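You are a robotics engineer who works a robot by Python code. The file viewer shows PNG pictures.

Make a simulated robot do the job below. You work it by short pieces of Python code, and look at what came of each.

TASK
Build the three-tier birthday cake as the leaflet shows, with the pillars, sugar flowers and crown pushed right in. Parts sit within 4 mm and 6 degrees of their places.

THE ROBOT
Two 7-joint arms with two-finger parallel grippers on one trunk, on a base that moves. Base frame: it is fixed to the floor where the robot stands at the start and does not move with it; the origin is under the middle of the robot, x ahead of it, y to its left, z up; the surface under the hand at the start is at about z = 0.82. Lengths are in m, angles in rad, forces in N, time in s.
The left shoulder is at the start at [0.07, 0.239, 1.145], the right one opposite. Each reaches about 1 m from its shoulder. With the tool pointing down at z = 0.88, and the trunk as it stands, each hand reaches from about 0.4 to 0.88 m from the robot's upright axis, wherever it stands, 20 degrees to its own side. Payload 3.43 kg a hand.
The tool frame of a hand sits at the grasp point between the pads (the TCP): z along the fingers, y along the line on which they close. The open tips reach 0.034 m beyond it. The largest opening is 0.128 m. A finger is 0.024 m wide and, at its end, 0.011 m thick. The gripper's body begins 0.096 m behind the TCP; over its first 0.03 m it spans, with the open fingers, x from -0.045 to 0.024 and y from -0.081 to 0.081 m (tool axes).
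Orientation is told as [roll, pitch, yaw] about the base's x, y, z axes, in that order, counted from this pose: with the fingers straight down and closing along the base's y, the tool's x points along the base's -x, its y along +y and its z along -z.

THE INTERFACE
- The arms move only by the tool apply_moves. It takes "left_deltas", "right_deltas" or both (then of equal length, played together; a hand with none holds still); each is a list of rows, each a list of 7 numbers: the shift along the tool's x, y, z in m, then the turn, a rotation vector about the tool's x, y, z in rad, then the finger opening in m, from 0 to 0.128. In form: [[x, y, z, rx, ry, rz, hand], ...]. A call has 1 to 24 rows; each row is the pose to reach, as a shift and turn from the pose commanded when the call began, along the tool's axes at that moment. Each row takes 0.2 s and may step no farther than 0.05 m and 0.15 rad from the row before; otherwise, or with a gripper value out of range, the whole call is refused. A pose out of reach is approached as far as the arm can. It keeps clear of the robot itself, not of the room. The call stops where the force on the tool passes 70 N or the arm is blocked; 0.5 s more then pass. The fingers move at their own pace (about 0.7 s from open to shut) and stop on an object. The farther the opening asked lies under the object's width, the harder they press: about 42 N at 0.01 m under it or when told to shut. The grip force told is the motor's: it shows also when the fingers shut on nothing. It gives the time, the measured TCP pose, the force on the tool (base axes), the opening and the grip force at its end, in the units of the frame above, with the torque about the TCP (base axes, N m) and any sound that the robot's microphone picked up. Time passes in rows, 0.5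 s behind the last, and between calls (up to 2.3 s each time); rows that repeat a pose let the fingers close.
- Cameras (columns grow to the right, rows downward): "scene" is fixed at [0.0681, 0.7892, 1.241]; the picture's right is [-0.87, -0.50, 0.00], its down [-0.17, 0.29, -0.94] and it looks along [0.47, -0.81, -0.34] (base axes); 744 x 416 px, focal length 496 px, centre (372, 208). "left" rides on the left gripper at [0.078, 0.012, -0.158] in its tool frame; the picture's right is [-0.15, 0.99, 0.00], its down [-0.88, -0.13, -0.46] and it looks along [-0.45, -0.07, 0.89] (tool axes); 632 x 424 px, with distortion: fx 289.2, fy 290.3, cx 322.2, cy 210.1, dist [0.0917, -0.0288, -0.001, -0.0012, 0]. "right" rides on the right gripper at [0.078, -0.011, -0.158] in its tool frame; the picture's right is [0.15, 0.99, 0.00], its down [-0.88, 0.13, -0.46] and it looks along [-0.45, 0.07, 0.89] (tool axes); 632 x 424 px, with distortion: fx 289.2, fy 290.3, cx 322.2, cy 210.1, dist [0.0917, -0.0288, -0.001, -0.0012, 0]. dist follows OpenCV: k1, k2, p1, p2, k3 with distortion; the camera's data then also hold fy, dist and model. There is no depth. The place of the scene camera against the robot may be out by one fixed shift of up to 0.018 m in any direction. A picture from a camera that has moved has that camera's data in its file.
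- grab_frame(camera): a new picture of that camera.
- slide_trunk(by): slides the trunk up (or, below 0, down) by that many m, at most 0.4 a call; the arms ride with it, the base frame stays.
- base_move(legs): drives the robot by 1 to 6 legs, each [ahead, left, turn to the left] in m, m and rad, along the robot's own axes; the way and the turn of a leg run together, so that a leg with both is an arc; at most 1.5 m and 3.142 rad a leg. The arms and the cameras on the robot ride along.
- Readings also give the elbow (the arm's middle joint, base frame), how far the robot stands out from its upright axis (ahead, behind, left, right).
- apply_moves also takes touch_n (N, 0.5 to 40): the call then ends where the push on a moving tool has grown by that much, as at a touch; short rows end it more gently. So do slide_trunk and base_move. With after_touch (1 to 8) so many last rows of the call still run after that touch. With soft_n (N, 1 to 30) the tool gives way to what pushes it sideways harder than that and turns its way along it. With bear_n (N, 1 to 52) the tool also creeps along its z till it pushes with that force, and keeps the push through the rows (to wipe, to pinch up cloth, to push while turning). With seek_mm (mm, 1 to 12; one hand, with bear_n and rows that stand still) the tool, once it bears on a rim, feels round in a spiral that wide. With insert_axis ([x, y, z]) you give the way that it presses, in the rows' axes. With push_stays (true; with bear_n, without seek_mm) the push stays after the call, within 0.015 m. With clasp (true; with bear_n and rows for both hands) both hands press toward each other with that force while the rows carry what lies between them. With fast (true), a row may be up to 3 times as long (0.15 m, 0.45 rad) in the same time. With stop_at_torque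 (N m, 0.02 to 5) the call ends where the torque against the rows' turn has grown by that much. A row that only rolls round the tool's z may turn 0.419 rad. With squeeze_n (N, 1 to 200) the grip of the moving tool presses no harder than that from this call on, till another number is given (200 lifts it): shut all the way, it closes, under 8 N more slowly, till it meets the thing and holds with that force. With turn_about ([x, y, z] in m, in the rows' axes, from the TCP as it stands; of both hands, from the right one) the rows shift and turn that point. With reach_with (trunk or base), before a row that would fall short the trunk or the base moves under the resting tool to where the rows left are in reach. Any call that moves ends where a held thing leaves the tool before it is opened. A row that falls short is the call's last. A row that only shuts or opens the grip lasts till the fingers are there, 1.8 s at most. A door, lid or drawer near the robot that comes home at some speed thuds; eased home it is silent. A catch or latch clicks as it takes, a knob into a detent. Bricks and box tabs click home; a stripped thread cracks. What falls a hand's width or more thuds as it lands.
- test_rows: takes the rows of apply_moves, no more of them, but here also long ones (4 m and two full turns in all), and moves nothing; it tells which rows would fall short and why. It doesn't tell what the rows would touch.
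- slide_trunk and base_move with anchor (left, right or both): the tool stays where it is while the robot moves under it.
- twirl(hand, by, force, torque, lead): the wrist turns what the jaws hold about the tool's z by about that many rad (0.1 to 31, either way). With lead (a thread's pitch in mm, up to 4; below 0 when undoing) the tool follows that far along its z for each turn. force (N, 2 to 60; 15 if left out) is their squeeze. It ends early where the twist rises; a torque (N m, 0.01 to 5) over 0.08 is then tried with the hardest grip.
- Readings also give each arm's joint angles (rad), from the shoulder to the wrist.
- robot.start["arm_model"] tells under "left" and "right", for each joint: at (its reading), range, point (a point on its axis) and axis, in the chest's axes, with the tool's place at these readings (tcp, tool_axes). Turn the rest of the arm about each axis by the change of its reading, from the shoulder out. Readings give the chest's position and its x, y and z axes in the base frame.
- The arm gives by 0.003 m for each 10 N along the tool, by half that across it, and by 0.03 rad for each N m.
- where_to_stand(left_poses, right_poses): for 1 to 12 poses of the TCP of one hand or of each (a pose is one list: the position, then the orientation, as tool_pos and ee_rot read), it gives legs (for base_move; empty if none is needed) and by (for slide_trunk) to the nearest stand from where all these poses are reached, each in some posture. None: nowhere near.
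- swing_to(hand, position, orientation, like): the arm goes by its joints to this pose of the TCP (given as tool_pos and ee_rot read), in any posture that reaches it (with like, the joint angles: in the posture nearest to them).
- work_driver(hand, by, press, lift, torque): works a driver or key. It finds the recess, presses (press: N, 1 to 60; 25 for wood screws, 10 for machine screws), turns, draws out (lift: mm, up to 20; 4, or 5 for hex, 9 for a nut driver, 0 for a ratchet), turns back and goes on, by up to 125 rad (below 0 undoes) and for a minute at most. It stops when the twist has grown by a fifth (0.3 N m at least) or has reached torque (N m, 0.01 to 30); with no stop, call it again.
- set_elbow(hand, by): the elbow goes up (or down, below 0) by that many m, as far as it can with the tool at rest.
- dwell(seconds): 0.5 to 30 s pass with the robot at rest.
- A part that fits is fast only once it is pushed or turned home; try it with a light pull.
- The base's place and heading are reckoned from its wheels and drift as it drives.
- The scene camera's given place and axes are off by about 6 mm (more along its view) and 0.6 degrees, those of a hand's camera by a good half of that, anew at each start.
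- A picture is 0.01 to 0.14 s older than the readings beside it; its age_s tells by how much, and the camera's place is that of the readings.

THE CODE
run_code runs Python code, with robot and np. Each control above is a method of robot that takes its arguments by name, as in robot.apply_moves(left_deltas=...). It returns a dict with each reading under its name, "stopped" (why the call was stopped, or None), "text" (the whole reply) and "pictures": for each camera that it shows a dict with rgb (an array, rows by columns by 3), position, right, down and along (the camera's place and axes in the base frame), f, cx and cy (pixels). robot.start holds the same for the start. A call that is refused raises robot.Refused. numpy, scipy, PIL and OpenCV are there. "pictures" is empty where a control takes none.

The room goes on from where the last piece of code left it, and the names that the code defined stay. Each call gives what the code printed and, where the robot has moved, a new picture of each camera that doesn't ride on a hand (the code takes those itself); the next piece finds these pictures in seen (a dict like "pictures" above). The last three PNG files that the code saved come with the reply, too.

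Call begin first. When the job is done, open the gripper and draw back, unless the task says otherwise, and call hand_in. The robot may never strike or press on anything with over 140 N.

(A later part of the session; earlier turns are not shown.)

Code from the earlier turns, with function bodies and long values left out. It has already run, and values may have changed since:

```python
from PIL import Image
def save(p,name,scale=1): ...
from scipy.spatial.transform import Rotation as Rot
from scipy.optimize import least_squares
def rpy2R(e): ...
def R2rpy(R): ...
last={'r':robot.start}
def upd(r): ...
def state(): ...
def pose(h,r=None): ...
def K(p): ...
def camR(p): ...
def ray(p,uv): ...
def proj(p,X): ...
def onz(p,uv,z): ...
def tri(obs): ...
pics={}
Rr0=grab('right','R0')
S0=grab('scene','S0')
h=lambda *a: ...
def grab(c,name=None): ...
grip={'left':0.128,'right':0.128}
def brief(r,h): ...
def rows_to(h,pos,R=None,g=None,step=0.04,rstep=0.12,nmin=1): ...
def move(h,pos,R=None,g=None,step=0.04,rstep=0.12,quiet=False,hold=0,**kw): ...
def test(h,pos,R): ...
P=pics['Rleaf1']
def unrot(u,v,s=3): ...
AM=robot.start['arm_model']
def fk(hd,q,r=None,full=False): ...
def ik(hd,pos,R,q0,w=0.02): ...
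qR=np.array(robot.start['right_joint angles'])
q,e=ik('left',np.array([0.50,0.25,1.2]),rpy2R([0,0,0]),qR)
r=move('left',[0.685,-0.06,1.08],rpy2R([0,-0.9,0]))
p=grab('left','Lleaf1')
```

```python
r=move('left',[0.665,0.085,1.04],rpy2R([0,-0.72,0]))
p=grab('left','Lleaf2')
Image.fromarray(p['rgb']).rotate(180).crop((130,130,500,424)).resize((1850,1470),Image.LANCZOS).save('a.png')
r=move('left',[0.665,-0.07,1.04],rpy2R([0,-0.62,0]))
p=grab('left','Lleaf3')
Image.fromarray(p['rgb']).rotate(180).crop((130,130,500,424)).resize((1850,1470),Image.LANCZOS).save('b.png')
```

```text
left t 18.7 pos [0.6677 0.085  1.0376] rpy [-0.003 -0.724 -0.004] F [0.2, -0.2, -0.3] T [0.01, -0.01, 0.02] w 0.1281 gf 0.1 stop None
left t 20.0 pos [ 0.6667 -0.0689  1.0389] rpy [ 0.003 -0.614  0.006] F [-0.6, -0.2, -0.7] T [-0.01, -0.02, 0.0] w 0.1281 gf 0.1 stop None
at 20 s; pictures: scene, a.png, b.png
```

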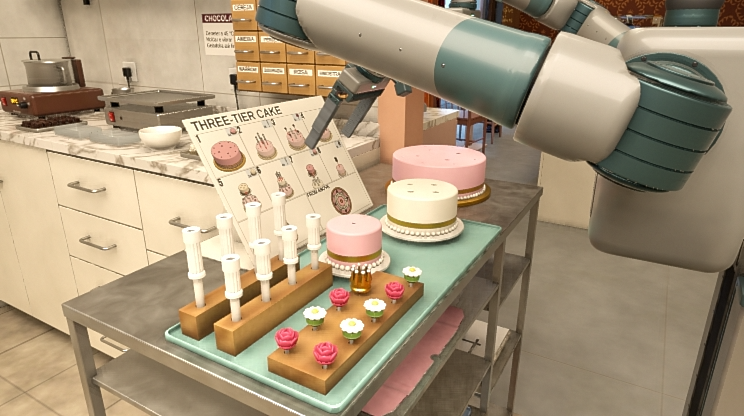

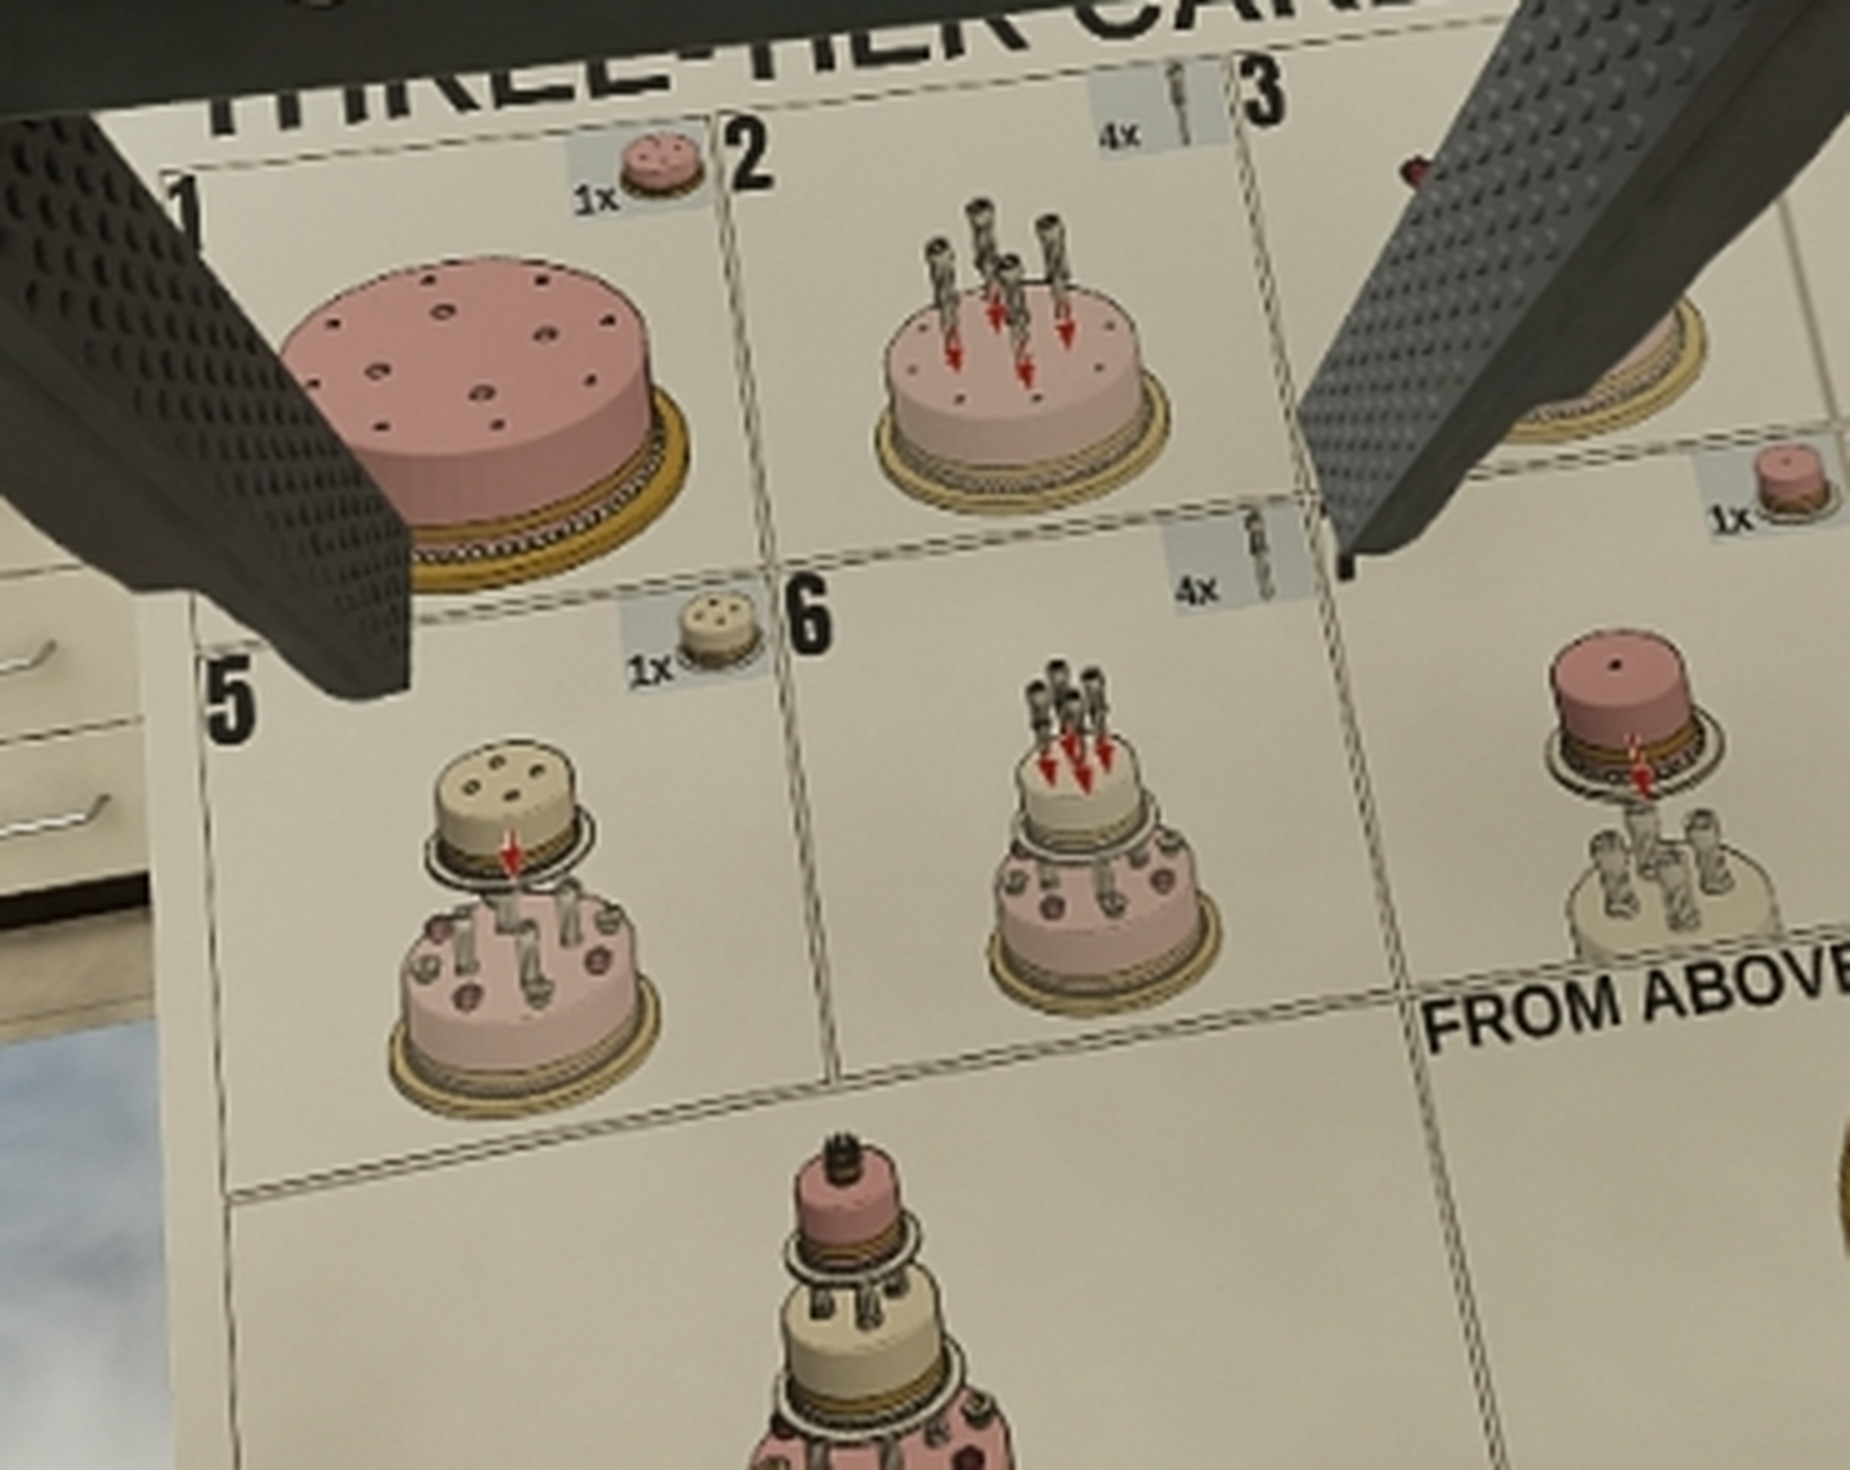

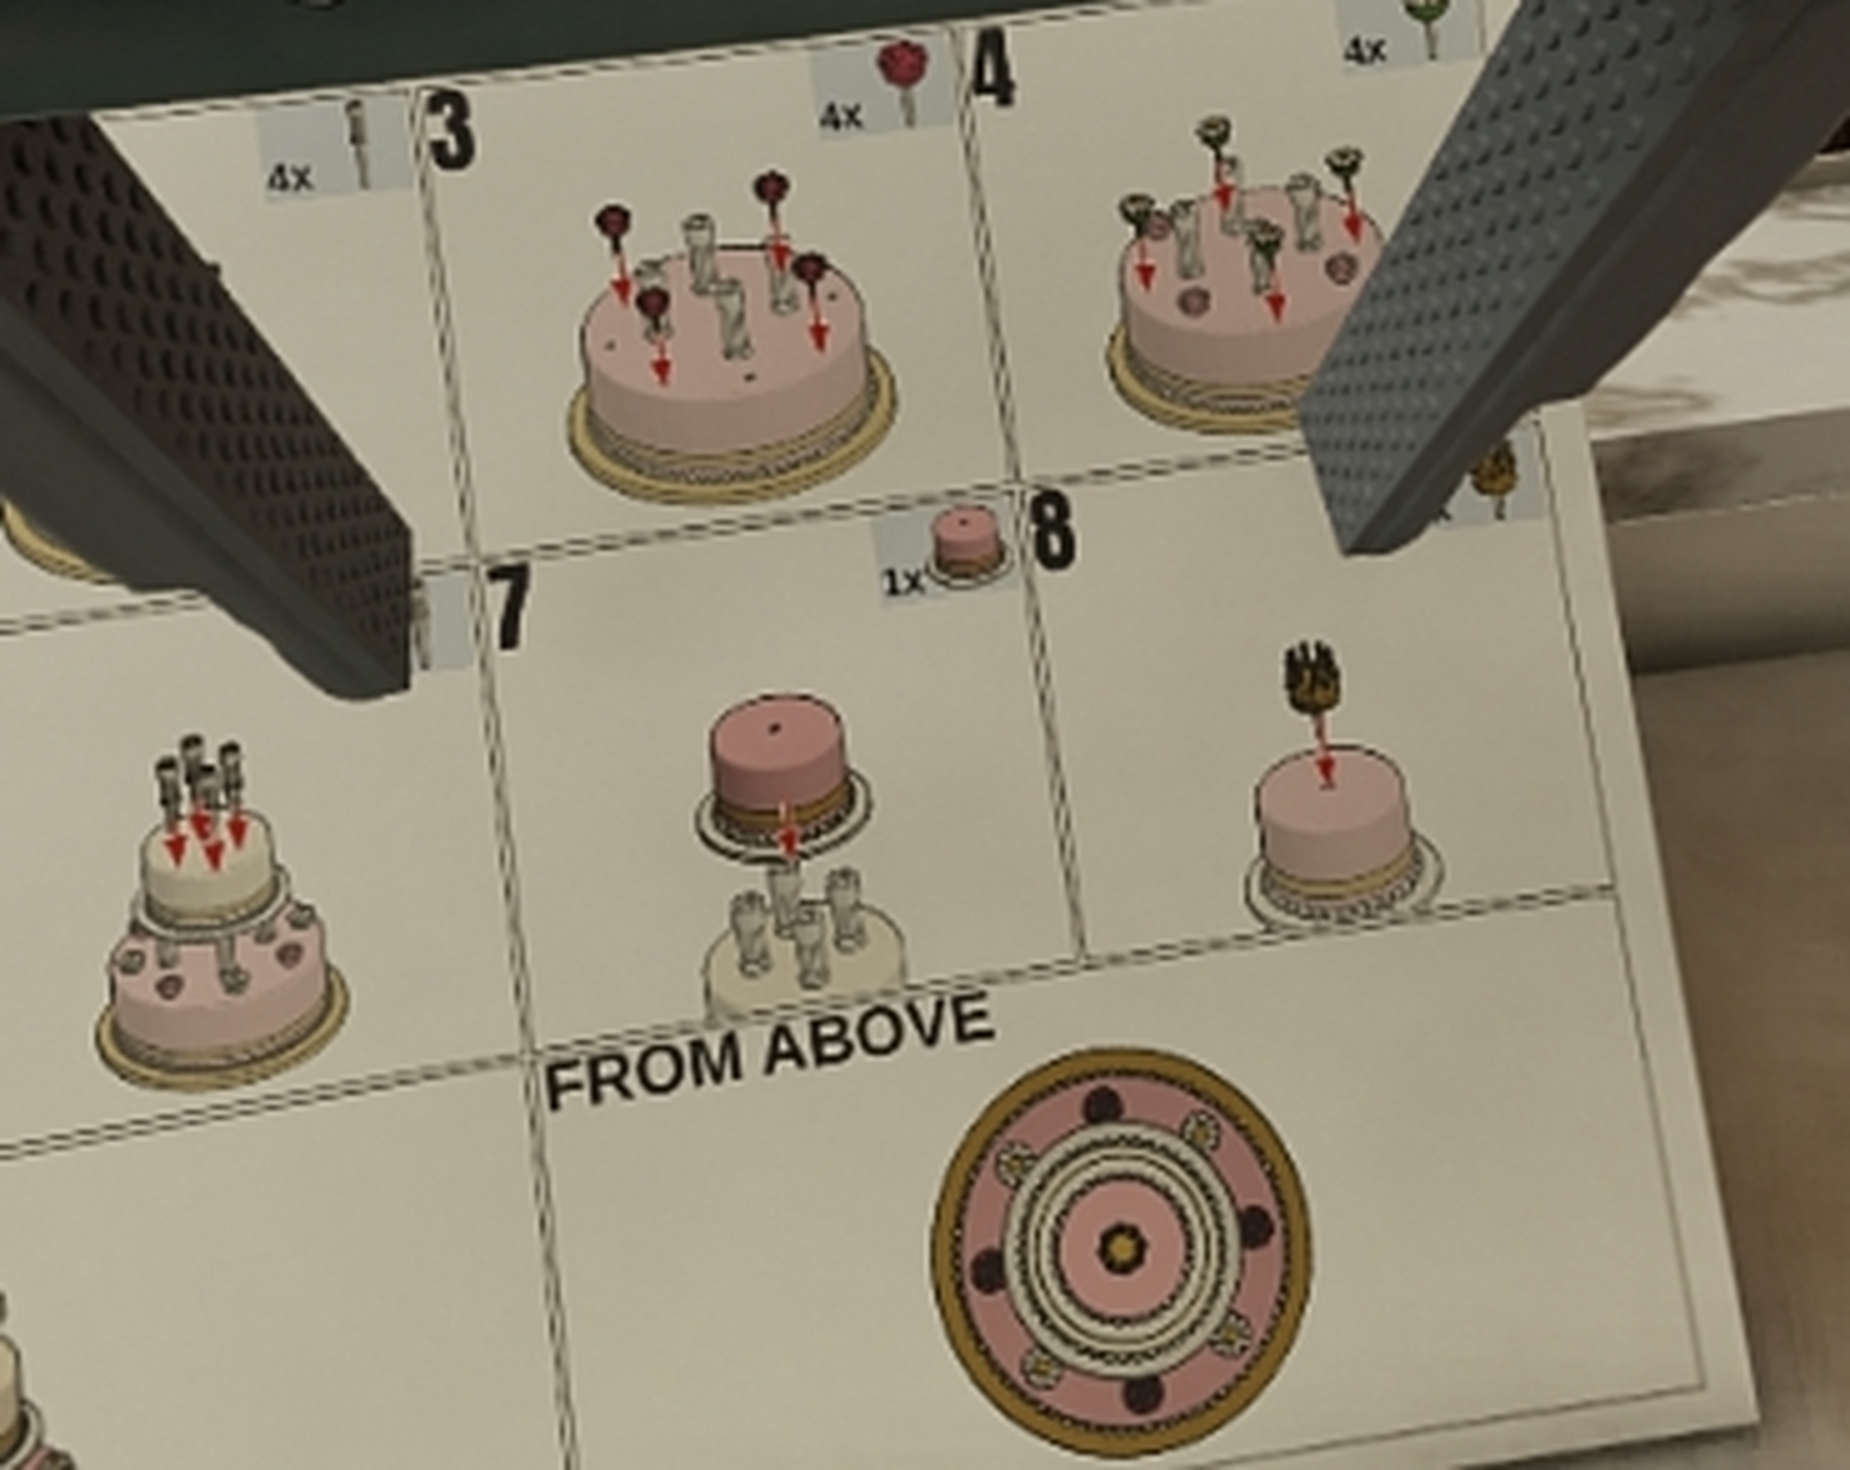

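```python
r=move('left',[0.56,0.0,1.12],rpy2R([0,-0.2,0]))
r=move('left',[0.52,0.0,1.10],rpy2R([0,0,0]))
p=grab('left','L2'); save(p,'a.png',2)
L1=pics['L1'];Rb=pics['Rb1']
print('mid holes')
for a,b,c in [((691,151),(1159,191),(123,228)),((608,184),(1058,225),(78,272)),((716,242),(1154,278),(193,291)),((637,270),(1060,307),(149,330))]:
    print(tri([(Rr0,h(*a)),(Rb,h(*b))]),tri([(Rr0,h(*a)),(Rb,h(*b)),(L1,h(*c))]))
print('bottom holes')
for a,b in [((77,198),(551,255)),((231,223),(679,274)),((116,332),(543,375)),((254,352),(659,391)),((127,92),(628,158)),((279,177),(738,231)),((346,307),(757,349)),((205,425),(593,458)),((76,371),(496,409))]:
    print(tri([(Rr0,h(*a)),(Rb,h(*b))]))
print('mid top rim',onz(Rr0,[h(541,205),h(785,200),h(660,67),h(660,331)],0.925))
print('bottom rim',onz(Rb,[h(420,280),h(795,300),h(610,111),h(610,482)],0.925))
print('top rim',onz(L1,[h(398,265),h(535,275),h(465,200),h(470,340)],0.912))
print('table',onz(Rb,[h(358,10),h(395,535),h(782,575)],0.82))
```

```text
left t 21.5 pos [ 0.5594 -0.001   1.1216] rpy [-0.005 -0.208 -0.002] F [0.6, -0.2, 0.5] T [-0.02, -0.02, -0.01] w 0.1281 gf 0.0 stop None
left t 22.9 pos [0.5205 0.0011 1.0995] rpy [ 0.002  0.007 -0.004] F [0.5, 0.3, 0.0] T [-0.02, 0.01, 0.02] w 0.1281 gf 0.1 stop None
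mid holes
(array([ 0.4413, -0.1091,  0.9293]), [0.2826526313514551, 0.2979187443925826]) (array([ 0.4434, -0.1057,  0.9222]), [2.7785698358775583, 3.6429717582854773, 4.1334558756606645])
(array([ 0.4656, -0.1545,  0.9276]), [0.16603833178507135, 0.17014242001311672]) (array([ 0.4679, -0.1523,  0.9218]), [2.5342180081988115, 2.801302299836964, 3.689443129462849])
(array([ 0.488 , -0.0845,  0.9293]), [0.2843250792825502, 0.2965272980644067]) (array([ 0.4906, -0.081 ,  0.9228]), [2.220096615186496, 3.0031451035535537, 3.025717018362019])
(array([ 0.512 , -0.1306,  0.9292]), [0.1154638503436795, 0.11757363368303178]) (array([ 0.5149, -0.1275,  0.9219]), [2.4835377054871968, 2.5811653909947383, 2.7947990833159637])
bottom holes
(array([ 0.5245, -0.4556,  0.9261]), [0.0358789240952618, 0.03209973334769127])
(array([ 0.5241, -0.3737,  0.9264]), [0.09057176333229164, 0.08301357493687524])
(array([ 0.6062, -0.4556,  0.926 ]), [0.3805818641016158, 0.35047407529389774])
(array([ 0.6062, -0.3736,  0.9272]), [0.19282237367923263, 0.18039029881992955])
(array([ 0.4636, -0.4147,  0.9258]), [0.3880211870396209, 0.34111017436800395])
(array([ 0.4932, -0.3423,  0.9271]), [0.10654404618936925, 0.09795428901865089])
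(array([ 0.5654, -0.3126,  0.9277]), [0.24519894497536135, 0.23221127596269528])
(array([ 0.6675, -0.4141,  0.9271]), [0.40201511722999844, 0.3736756793634254])
(array([ 0.6381, -0.4872,  0.9257]), [0.11298800319176974, 0.10402898621459152])
mid top rim [[ 0.4838 -0.1934  0.925 ]
 [ 0.4596 -0.0477  0.925 ]
 [ 0.4047 -0.133   0.925 ]
 [ 0.5508 -0.1095  0.925 ]]
bottom rim [[ 0.5533 -0.5369  0.925 ]
 [ 0.5303 -0.2954  0.925 ]
 [ 0.4416 -0.4277  0.925 ]
 [ 0.689  -0.3988  0.925 ]]
top rim [[0.4956 0.0663 0.912 ]
 [0.516  0.1654 0.912 ]
 [0.4581 0.1287 0.912 ]
 [0.5594 0.102  0.912 ]]
table [[ 0.4126 -0.6034  0.82  ]
 [ 0.8531 -0.6051  0.82  ]
 [ 0.8492 -0.1988  0.82  ]]
at 23 s; pictures: scene, a.png
```

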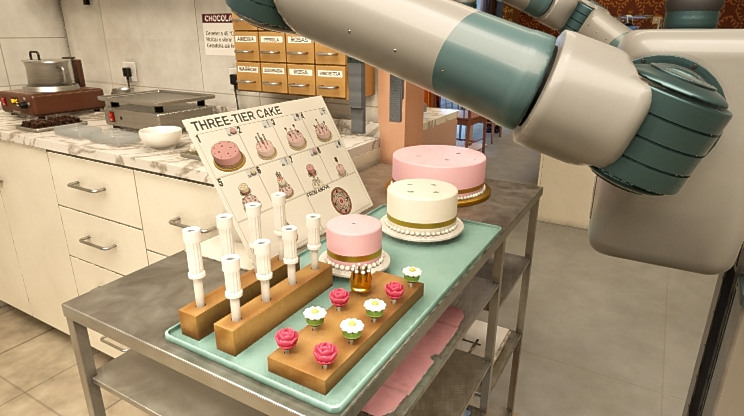

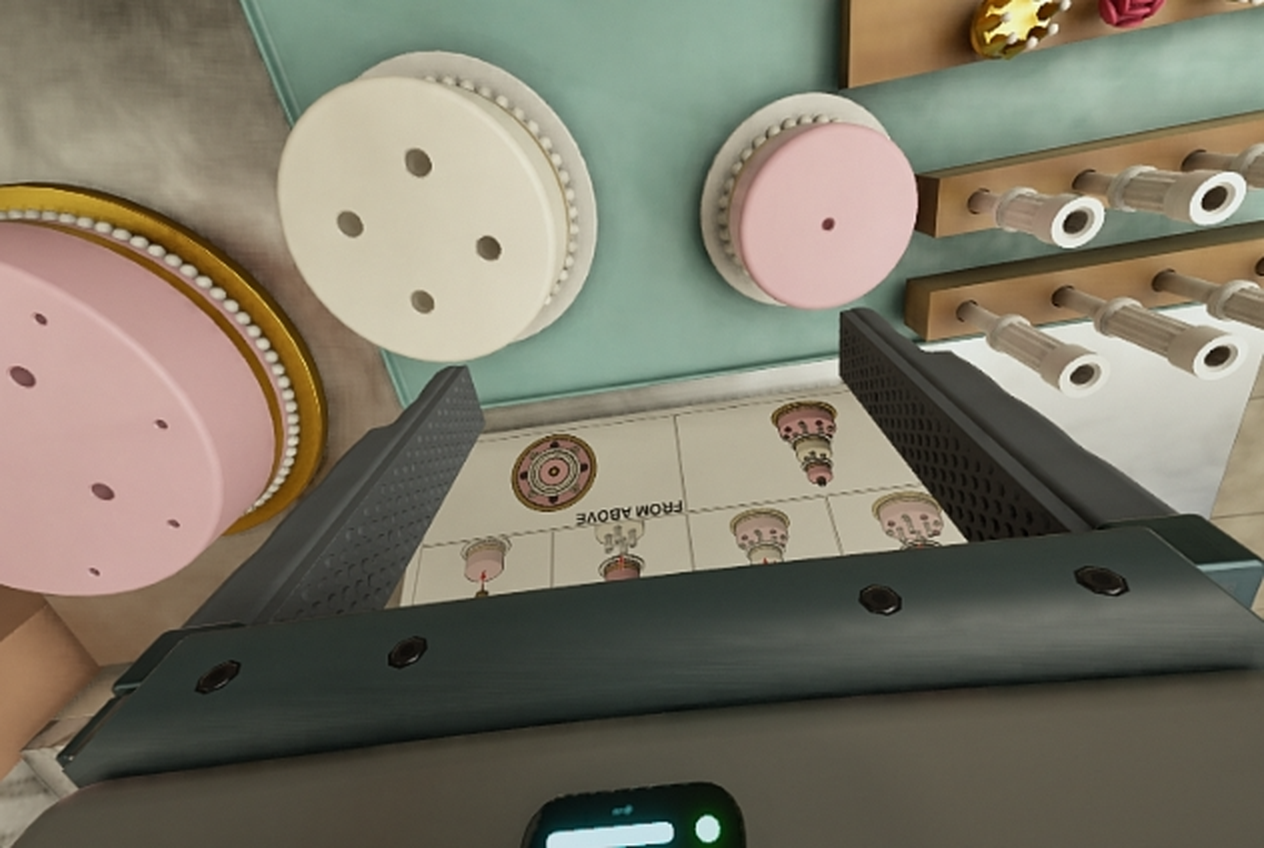

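```python
def ikb(hd,pos,R,q0,off=(0,0,0)):
    return ik(hd,np.array(pos)-np.array(off),R,q0,w=0.01)
tg={'pillar far':(0.59,0.42,1.0),'pillar near':(0.52,0.21,1.1),'flower':(0.36,0.16,0.91),'flower2':(0.36,0.38,0.91),'cake far':(0.64,-0.49,0.97),'cake far2':(0.67,-0.415,1.06),'cake r':(0.565,-0.517,1.06),'cake near':(0.46,-0.415,0.97),'top':(0.565,-0.415,1.33)}
rg=np.array(AM['left']['range'])
for by in [-0.2,-0.3,-0.35]:
  for tz in [0.0,0.1]:
    print('base',by,'trunk',tz)
    for k,v in tg.items():
        s=''
        for yaw in [0,-0.5,-1.0]:
            q,e=ikb('left',v,rpy2R([0,0,yaw]),qR,(0,by,tz))
            s+=' | %.3f m%.2f q4 %.2f'%(e,np.min(np.minimum(q-rg[:,0],rg[:,1]-q)),q[3])
        print('  %-12s'%k,s)
print(onz(L1,[h(2,62)],0.83), onz(Rr0,[h(1264,15)],0.83), onz(pics['S0'],[(543,188),(65,305)],0.82))
```

```text
base -0.2 trunk 0.0
  pillar far    | 0.133 m0.05 q4 1.35 | 0.865 m0.05 q4 1.66 | 1.523 m0.05 q4 1.88
  pillar near   | 0.000 m0.07 q4 1.84 | 0.000 m0.06 q4 1.84 | 0.648 m0.05 q4 1.99
  flower        | 0.077 m0.05 q4 2.46 | 0.077 m0.05 q4 2.46 | 0.145 m0.05 q4 2.46
  flower2       | 0.000 m0.21 q4 2.08 | 0.417 m0.05 q4 2.26 | 0.484 m0.05 q4 2.25
  cake far      | 0.351 m0.05 q4 0.83 | 0.351 m0.05 q4 0.83 | 0.352 m0.05 q4 0.83
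  cake far2     | 0.111 m0.05 q4 0.62 | 0.112 m0.05 q4 0.62 | 0.289 m0.05 q4 0.81
  cake r        | 0.369 m0.05 q4 0.99 | 0.369 m0.05 q4 0.99 | 0.369 m0.05 q4 0.99
  cake near     | 0.000 m0.21 q4 1.53 | 0.000 m0.21 q4 1.53 | 0.000 m0.21 q4 1.53
  top           | 0.259 m0.05 q4 0.54 | 0.259 m0.05 q4 0.54 | 0.333 m0.05 q4 0.63
base -0.2 trunk 0.1
  pillar far    | 0.111 m0.05 q4 1.37 | 0.761 m0.05 q4 1.66 | 1.356 m0.05 q4 1.85
  pillar near   | 0.000 m0.27 q4 1.94 | 0.000 m0.14 q4 1.94 | 0.625 m0.05 q4 2.07
  flower        | 0.000 m0.06 q4 2.45 | 0.000 m0.06 q4 2.45 | 0.001 m0.05 q4 2.45
  flower2       | 0.000 m0.22 q4 2.05 | 0.185 m0.05 q4 2.13 | 0.001 m0.05 q4 2.05
  cake far      | 0.346 m0.05 q4 0.84 | 0.347 m0.05 q4 0.84 | 0.347 m0.05 q4 0.84
  cake far2     | 0.043 m0.05 q4 0.66 | 0.044 m0.05 q4 0.66 | 0.219 m0.05 q4 0.85
  cake r        | 0.331 m0.05 q4 1.04 | 0.331 m0.05 q4 1.04 | 0.331 m0.05 q4 1.04
  cake near     | 0.000 m0.21 q4 1.54 | 0.000 m0.21 q4 1.54 | 0.000 m0.21 q4 1.54
  top           | 0.000 m0.05 q4 0.69 | 0.001 m0.05 q4 0.69 | 0.034 m0.05 q4 0.73
base -0.3 trunk 0.0
  pillar far    | 0.564 m0.05 q4 1.26 | 1.231 m0.05 q4 1.56 | 1.887 m0.05 q4 1.75
  pillar near   | 0.000 m0.05 q4 1.69 | 0.314 m0.05 q4 1.77 | 1.120 m0.05 q4 1.97
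  flower        | 0.000 m0.17 q4 2.34 | 0.000 m0.11 q4 2.34 | 0.566 m0.05 q4 2.46
  flower2       | 0.210 m0.05 q4 1.87 | 0.143 m0.05 q4 1.79 | 0.144 m0.05 q4 1.79
  cake far      | 0.000 m0.17 q4 0.93 | 0.000 m0.17 q4 0.93 | 0.030 m0.05 q4 0.95
  cake far2     | 0.000 m0.30 q4 0.95 | 0.000 m0.29 q4 0.95 | 0.151 m0.05 q4 1.05
  cake r        | 0.000 m0.16 q4 1.10 | 0.000 m0.16 q4 1.10 | 0.000 m0.16 q4 1.10
  cake near     | 0.000 m0.43 q4 1.81 | 0.000 m0.41 q4 1.81 | 0.000 m0.39 q4 1.81
  top           | 0.000 m0.05 q4 0.73 | 0.000 m0.05 q4 0.72 | 0.163 m0.05 q4 0.89
base -0.3 trunk 0.1
  pillar far    | 0.512 m0.05 q4 1.27 | 1.108 m0.05 q4 1.55 | 1.690 m0.05 q4 1.72
  pillar near   | 0.000 m0.25 q4 1.79 | 0.296 m0.05 q4 1.86 | 1.036 m0.05 q4 2.12
  flower        | 0.000 m0.21 q4 2.31 | 0.000 m0.13 q4 2.31 | 0.455 m0.05 q4 2.42
  flower2       | 0.161 m0.05 q4 1.83 | 0.000 m0.12 q4 1.77 | 0.000 m0.05 q4 1.77
  cake far      | 0.000 m0.17 q4 0.94 | 0.000 m0.17 q4 0.94 | 0.022 m0.05 q4 0.96
  cake far2     | 0.000 m0.33 q4 1.04 | 0.000 m0.33 q4 1.04 | 0.095 m0.05 q4 1.11
  cake r        | 0.000 m0.18 q4 1.19 | 0.000 m0.18 q4 1.19 | 0.000 m0.18 q4 1.19
  cake near     | 0.000 m0.44 q4 1.82 | 0.000 m0.44 q4 1.82 | 0.000 m0.44 q4 1.82
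  top           | 0.000 m0.11 q4 1.11 | 0.000 m0.08 q4 1.11 | 0.000 m0.06 q4 1.11
base -0.35 trunk 0.0
  pillar far    | 0.773 m0.05 q4 1.21 | 1.414 m0.05 q4 1.49 | 2.058 m0.05 q4 1.67
  pillar near   | 0.000 m0.05 q4 1.58 | 0.555 m0.05 q4 1.74 | 1.362 m0.05 q4 1.94
  flower        | 0.000 m0.27 q4 2.24 | 0.158 m0.05 q4 2.29 | 0.821 m0.05 q4 2.44
  flower2       | 0.414 m0.05 q4 1.79 | 0.000 m0.05 q4 1.64 | 0.000 m0.05 q4 1.64
  cake far      | 0.000 m0.31 q4 1.11 | 0.000 m0.31 q4 1.11 | 0.000 m0.07 q4 1.11
  cake far2     | 0.000 m0.29 q4 1.10 | 0.000 m0.28 q4 1.10 | 0.127 m0.05 q4 1.17
  cake r        | 0.000 m0.29 q4 1.27 | 0.000 m0.29 q4 1.27 | 0.000 m0.27 q4 1.27
  cake near     | 0.000 m0.42 q4 1.93 | 0.000 m0.40 q4 1.92 | 0.000 m0.38 q4 1.92
  top           | 0.000 m0.05 q4 0.91 | 0.000 m0.05 q4 0.91 | 0.129 m0.05 q4 1.01
base -0.35 trunk 0.1
  pillar far    | 0.709 m0.05 q4 1.22 | 1.279 m0.05 q4 1.48 | 1.840 m0.05 q4 1.63
  pillar near   | 0.000 m0.22 q4 1.68 | 0.523 m0.05 q4 1.83 | 1.236 m0.05 q4 2.08
  flower        | 0.000 m0.31 q4 2.21 | 0.005 m0.05 q4 2.21 | 0.702 m0.05 q4 2.37
  flower2       | 0.344 m0.05 q4 1.75 | 0.000 m0.09 q4 1.61 | 0.000 m0.05 q4 1.61
  cake far      | 0.000 m0.31 q4 1.12 | 0.000 m0.31 q4 1.12 | 0.000 m0.08 q4 1.12
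  cake far2     | 0.000 m0.41 q4 1.18 | 0.000 m0.41 q4 1.18 | 0.078 m0.05 q4 1.22
  cake r        | 0.000 m0.31 q4 1.35 | 0.000 m0.31 q4 1.35 | 0.000 m0.31 q4 1.35
  cake near     | 0.000 m0.47 q4 1.93 | 0.000 m0.48 q4 1.93 | 0.000 m0.49 q4 1.93
  top           | 0.000 m0.10 q4 1.24 | 0.000 m0.07 q4 1.24 | 0.000 m0.05 q4 1.24
[[ 0.3321 -0.2018  0.83  ]] [[0.3217 0.2488 0.83  ]] [[ 0.3231 -0.6189  0.82  ]
 [ 0.8559  0.4277  0.82  ]]
at 23 s; pictures: none, as the robot has not moved
```

```python
print(test('right',[0.30,-0.62,1.2],rpy2R([0,0,-0.9])))
r=move('right',[0.32,-0.62,1.2],rpy2R([0,0,-0.9]))
p=grab('right','Rfloor'); save(p,'a.png',2)
print(r['text'])
```

```text
right hand would fall short: row 2 (row 2: joint 1, 6 at its end (1 is at the shoulder); short by 0.129 m and 0.367 rad; another posture of the arm reaches the last pose; with reach_with the robot looks for a place from which the rows are in reach)
right t 25.6 pos [ 0.3941 -0.5389  1.1754] rpy [ 0.     0.001 -0.561] F [-0.1, 0.5, 0.2] T [0.01, -0.03, -0.01] w 0.128 gf 0.0 stop None
time: 25.6
left_tool_pos: [0.5197, -0.0009, 1.1]
left_ee_rot: [0.002, 0.007, -0.004]
left_ft_force: [-0.2, 0.1, -0.1]
left_torque: [0.0, -0.04, -0.03]
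left_width: 0.1281
left_finger_force: 0.0
left_joint angles: [1.925, 0.293, -1.503, 1.763, -1.199, 1.67, -1.646]
left_elbow: [0.4626, 0.334, 1.2931]
right_tool_pos: [0.3941, -0.5389, 1.1754]
right_ee_rot: [0.0, 0.001, -0.561]
right_ft_force: [-0.1, 0.5, 0.2]
right_torque: [0.01, -0.03, -0.01]
right_width: 0.128
right_finger_force: 0.0
right_joint angles: [2.943, 1.349, -2.368, 1.869, -1.161, 2.025, -2.08]
right_elbow: [0.1165, -0.6529, 1.2561]
right hand out of reach, approached as far as the arm can: row 6 (row 6: joint 1, 6 at its end (1 is at the shoulder); short by 0.038 m and 0.105 rad)
right joints allow a turn about the tool's z of: [5.061, -0.873]
trunk travel left (down, up): [-0.625, 0.315]
robot x, y, heading: [0.0011, 0.0014, -0.003]
stands out: [0.573, 0.299, 0.39, 0.731]
chest position: [0.0044, -0.0021, 1.1447]
chest axes: [[1.0, 0.0, -0.0033], [0.0, 1.0, 0.0018], [0.0033, -0.0018, 1.0]]
at 26 s; pictures: scene, a.png
```

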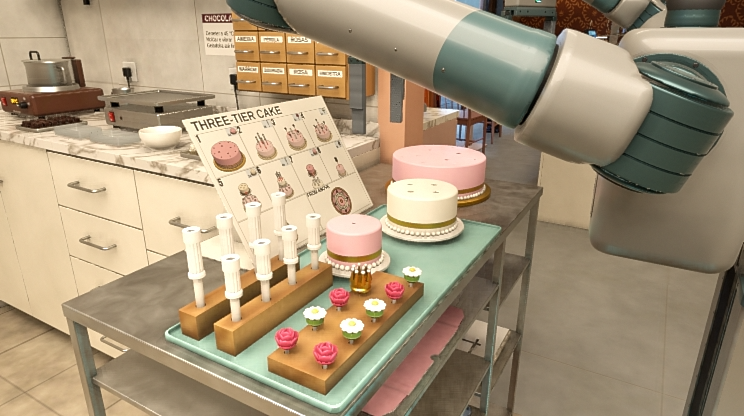

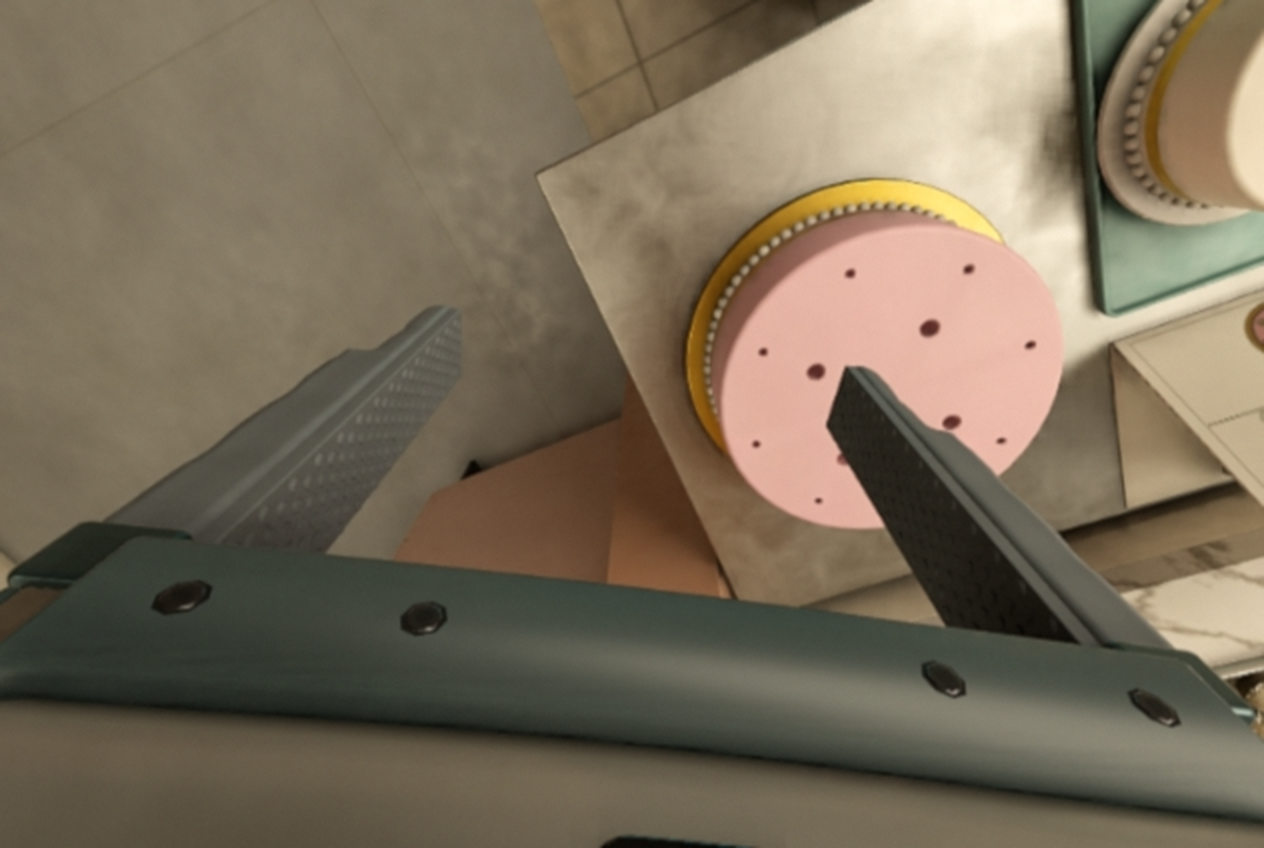

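```python
r=move('right',[0.46,-0.48,1.12],rpy2R([0,0,-0.3]))
r=upd(robot.slide_trunk(by=0.1)); print(r['stopped'])
r=upd(robot.base_move(legs=[[0,-0.29,0]])); print(r['text'])
p=grab('left','L3'); save(p,'a.png',2)
```

```text
right t 27.3 pos [ 0.4617 -0.4795  1.1214] rpy [ 0.002  0.003 -0.301] F [-0.4, -0.1, 1.2] T [-0.01, 0.02, -0.03] w 0.128 gf 0.1 stop None
None
time: 31.2
left_tool_pos: [0.5187, -0.2891, 1.1982]
left_ee_rot: [0.007, 0.007, 0.0]
left_ft_force: [0.0, 0.2, 0.1]
left_torque: [0.05, 0.03, 0.01]
left_width: 0.1281
left_finger_force: 0.1
left_joint angles: [1.934, 0.3, -1.506, 1.766, -1.192, 1.669, -1.649]
left_elbow: [0.4578, 0.046, 1.3914]
right_tool_pos: [0.4635, -0.7693, 1.2206]
right_ee_rot: [0.006, 0.003, -0.298]
right_ft_force: [-0.1, -0.7, -0.3]
right_torque: [0.03, 0.0, -0.01]
right_width: 0.128
right_finger_force: 0.1
right_joint angles: [2.529, 1.253, -2.128, 1.904, -1.194, 1.824, -2.222]
right_elbow: [0.1773, -0.9292, 1.3677]
trunk travel left (down, up): [-0.723, 0.217]
robot x, y, heading: [-0.0007, -0.2915, 0.003]
stands out: [0.573, 0.299, 0.387, 0.725]
chest position: [0.0049, -0.2962, 1.2418]
chest axes: [[1.0, 0.0044, -0.0036], [-0.0044, 1.0, 0.0058], [0.0036, -0.0058, 1.0]]
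at 31 s; pictures: scene, a.png
```

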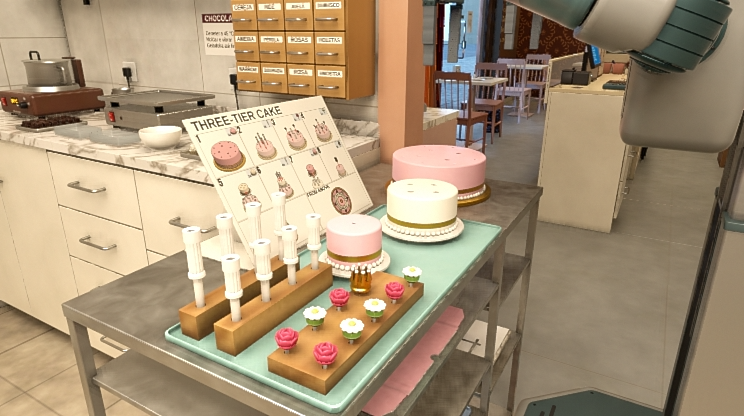

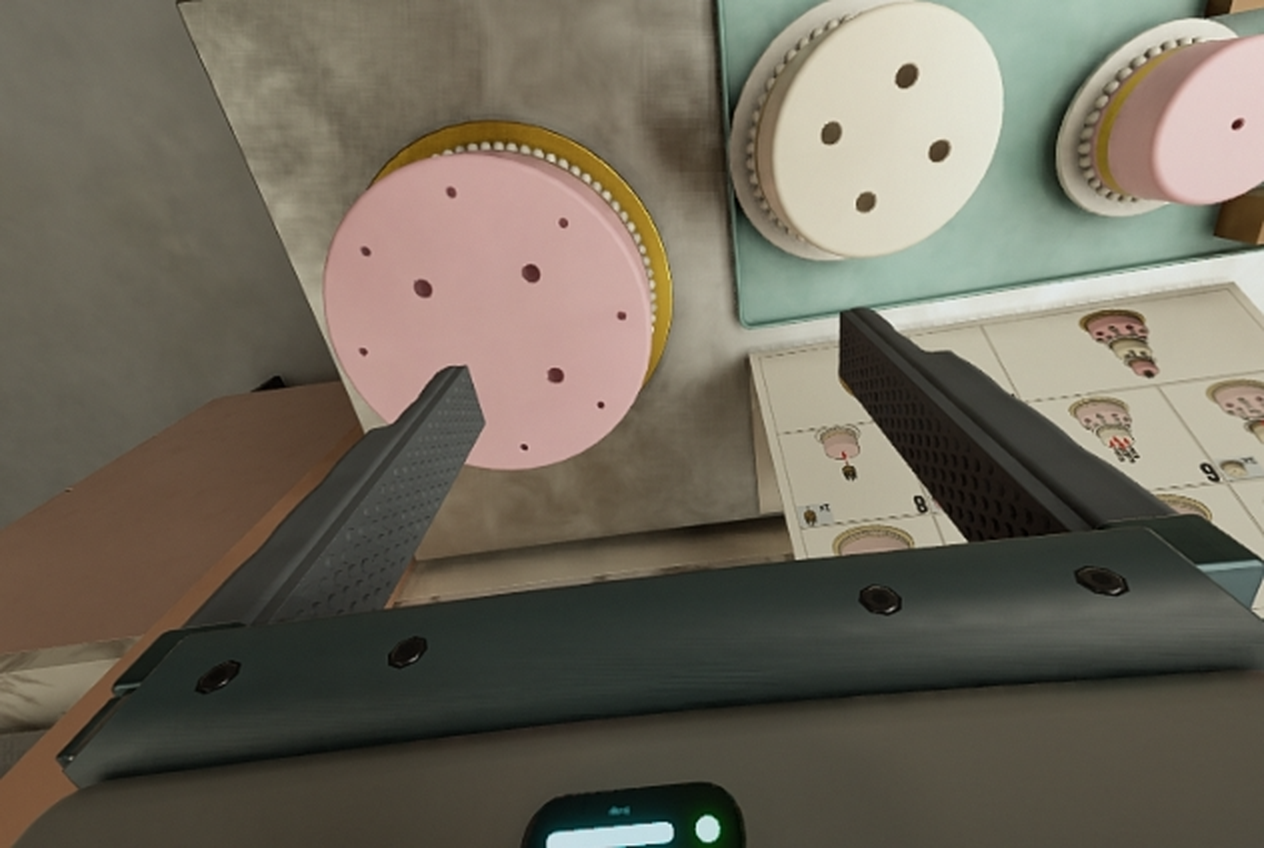

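```python
def settle(t=0.5): return upd(robot.dwell(seconds=t))
def go(hd,pos,rpy,**kw):
    R=rpy2R(rpy) if np.size(rpy)==3 else rpy
    t=test(hd,pos,R)
    if not t.startswith('every row'):
        raise RuntimeError(t)
    return move(hd,pos,R,**kw)
def rows_to(h,pos,R=None,g=None,step=0.04,rstep=0.12,nmin=1):
    p0,Rc=pose(h)
    R=Rc if R is None else R
    g=grip[h] if g is None else g
    d=Rc.T@(np.array(pos,float)-p0); rv=Rot.from_matrix(Rc.T@R).as_rotvec()
    n=int(max(nmin,np.ceil(np.linalg.norm(d)/step),np.ceil(np.linalg.norm(rv)/rstep)))
    return [list(d*(i+1)/n)+list(rv*(i+1)/n)+[g] for i in range(n)]
def test(h,pos,R):
    rows=rows_to(h,pos,R,None,0.1,0.25)
    r=robot.test_rows(**{h+'_deltas':[[float(x) for x in q] for q in rows]})
    return r['text']
views=[((0.56,-0.41,1.12),(0,0,0)),((0.58,-0.41,1.02),(0,0,0)),((0.56,-0.40,1.04),(0,0,-0.7)),((0.57,-0.39,1.06),(0,0,-1.3)),((0.56,-0.41,1.05),(0,0,0.6)),((0.56,-0.40,1.06),(0,0,1.3)),((0.55,-0.41,1.05),(0,-0.4,0)),((0.55,-0.40,1.05),(-0.35,0,0)),((0.52,-0.38,1.03),(0,0.15,0))]
cal=[]
for i,(pp,e) in enumerate(views):
    try:
        go('left',pp,e,quiet=True); r=settle(); brief(r,'left')
        cal.append(grab('left','cal%d'%i))
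    except RuntimeError as ex: print(i,ex)
ims=[c['rgb'] for c in cal]
while len(ims)<9: ims.append(ims[0]*0)
Image.fromarray(np.vstack([np.hstack(ims[i:i+3]) for i in (0,3,6)])).save('a.png')
```

```text
left t 33.8 pos [ 0.5598 -0.4074  1.1223] rpy [ 0.    -0.001  0.002] F [0.3, -0.1, -0.2] T [0.03, 0.0, 0.0] w 0.1281 gf 0.0 stop None
left t 35.4 pos [ 0.579  -0.413   1.0181] rpy [ 0.    -0.001  0.002] F [0.1, -0.4, 0.5] T [-0.01, -0.01, 0.0] w 0.1281 gf 0.0 stop None
left t 37.7 pos [ 0.5616 -0.399   1.0394] rpy [ 0.    -0.001 -0.701] F [1.1, 0.5, 0.6] T [0.01, 0.0, 0.0] w 0.1281 gf 0.1 stop None
left t 39.7 pos [ 0.5697 -0.3897  1.0622] rpy [-0.001  0.    -1.304] F [-0.5, 0.9, -0.3] T [-0.03, 0.02, -0.01] w 0.1281 gf 0.1 stop None
left t 44.1 pos [ 0.5589 -0.4117  1.0507] rpy [-0.001  0.003  0.599] F [1.0, 0.4, 0.0] T [0.02, 0.0, -0.02] w 0.1281 gf 0.0 stop None
left t 46.9 pos [ 0.5611 -0.3979  1.0598] rpy [ 0.002 -0.003  1.304] F [0.4, 1.2, 0.3] T [0.0, 0.02, 0.02] w 0.1281 gf 0.0 stop None
left t 50.4 pos [ 0.5496 -0.4101  1.0497] rpy [-0.005 -0.4    0.001] F [-0.9, 0.0, 0.3] T [0.01, 0.0, -0.01] w 0.1281 gf 0.1 stop None
left t 52.4 pos [ 0.5506 -0.398   1.0494] rpy [-0.352 -0.002  0.   ] F [-0.5, 0.3, 0.2] T [-0.01, 0.01, 0.02] w 0.1281 gf 0.1 stop None
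left t 54.3 pos [ 0.52   -0.3816  1.0303] rpy [ 0.003  0.151 -0.003] F [0.7, -0.5, 0.4] T [0.02, -0.02, 0.0] w 0.1281 gf 0.0 stop None
at 54 s; pictures: scene, a.png
```

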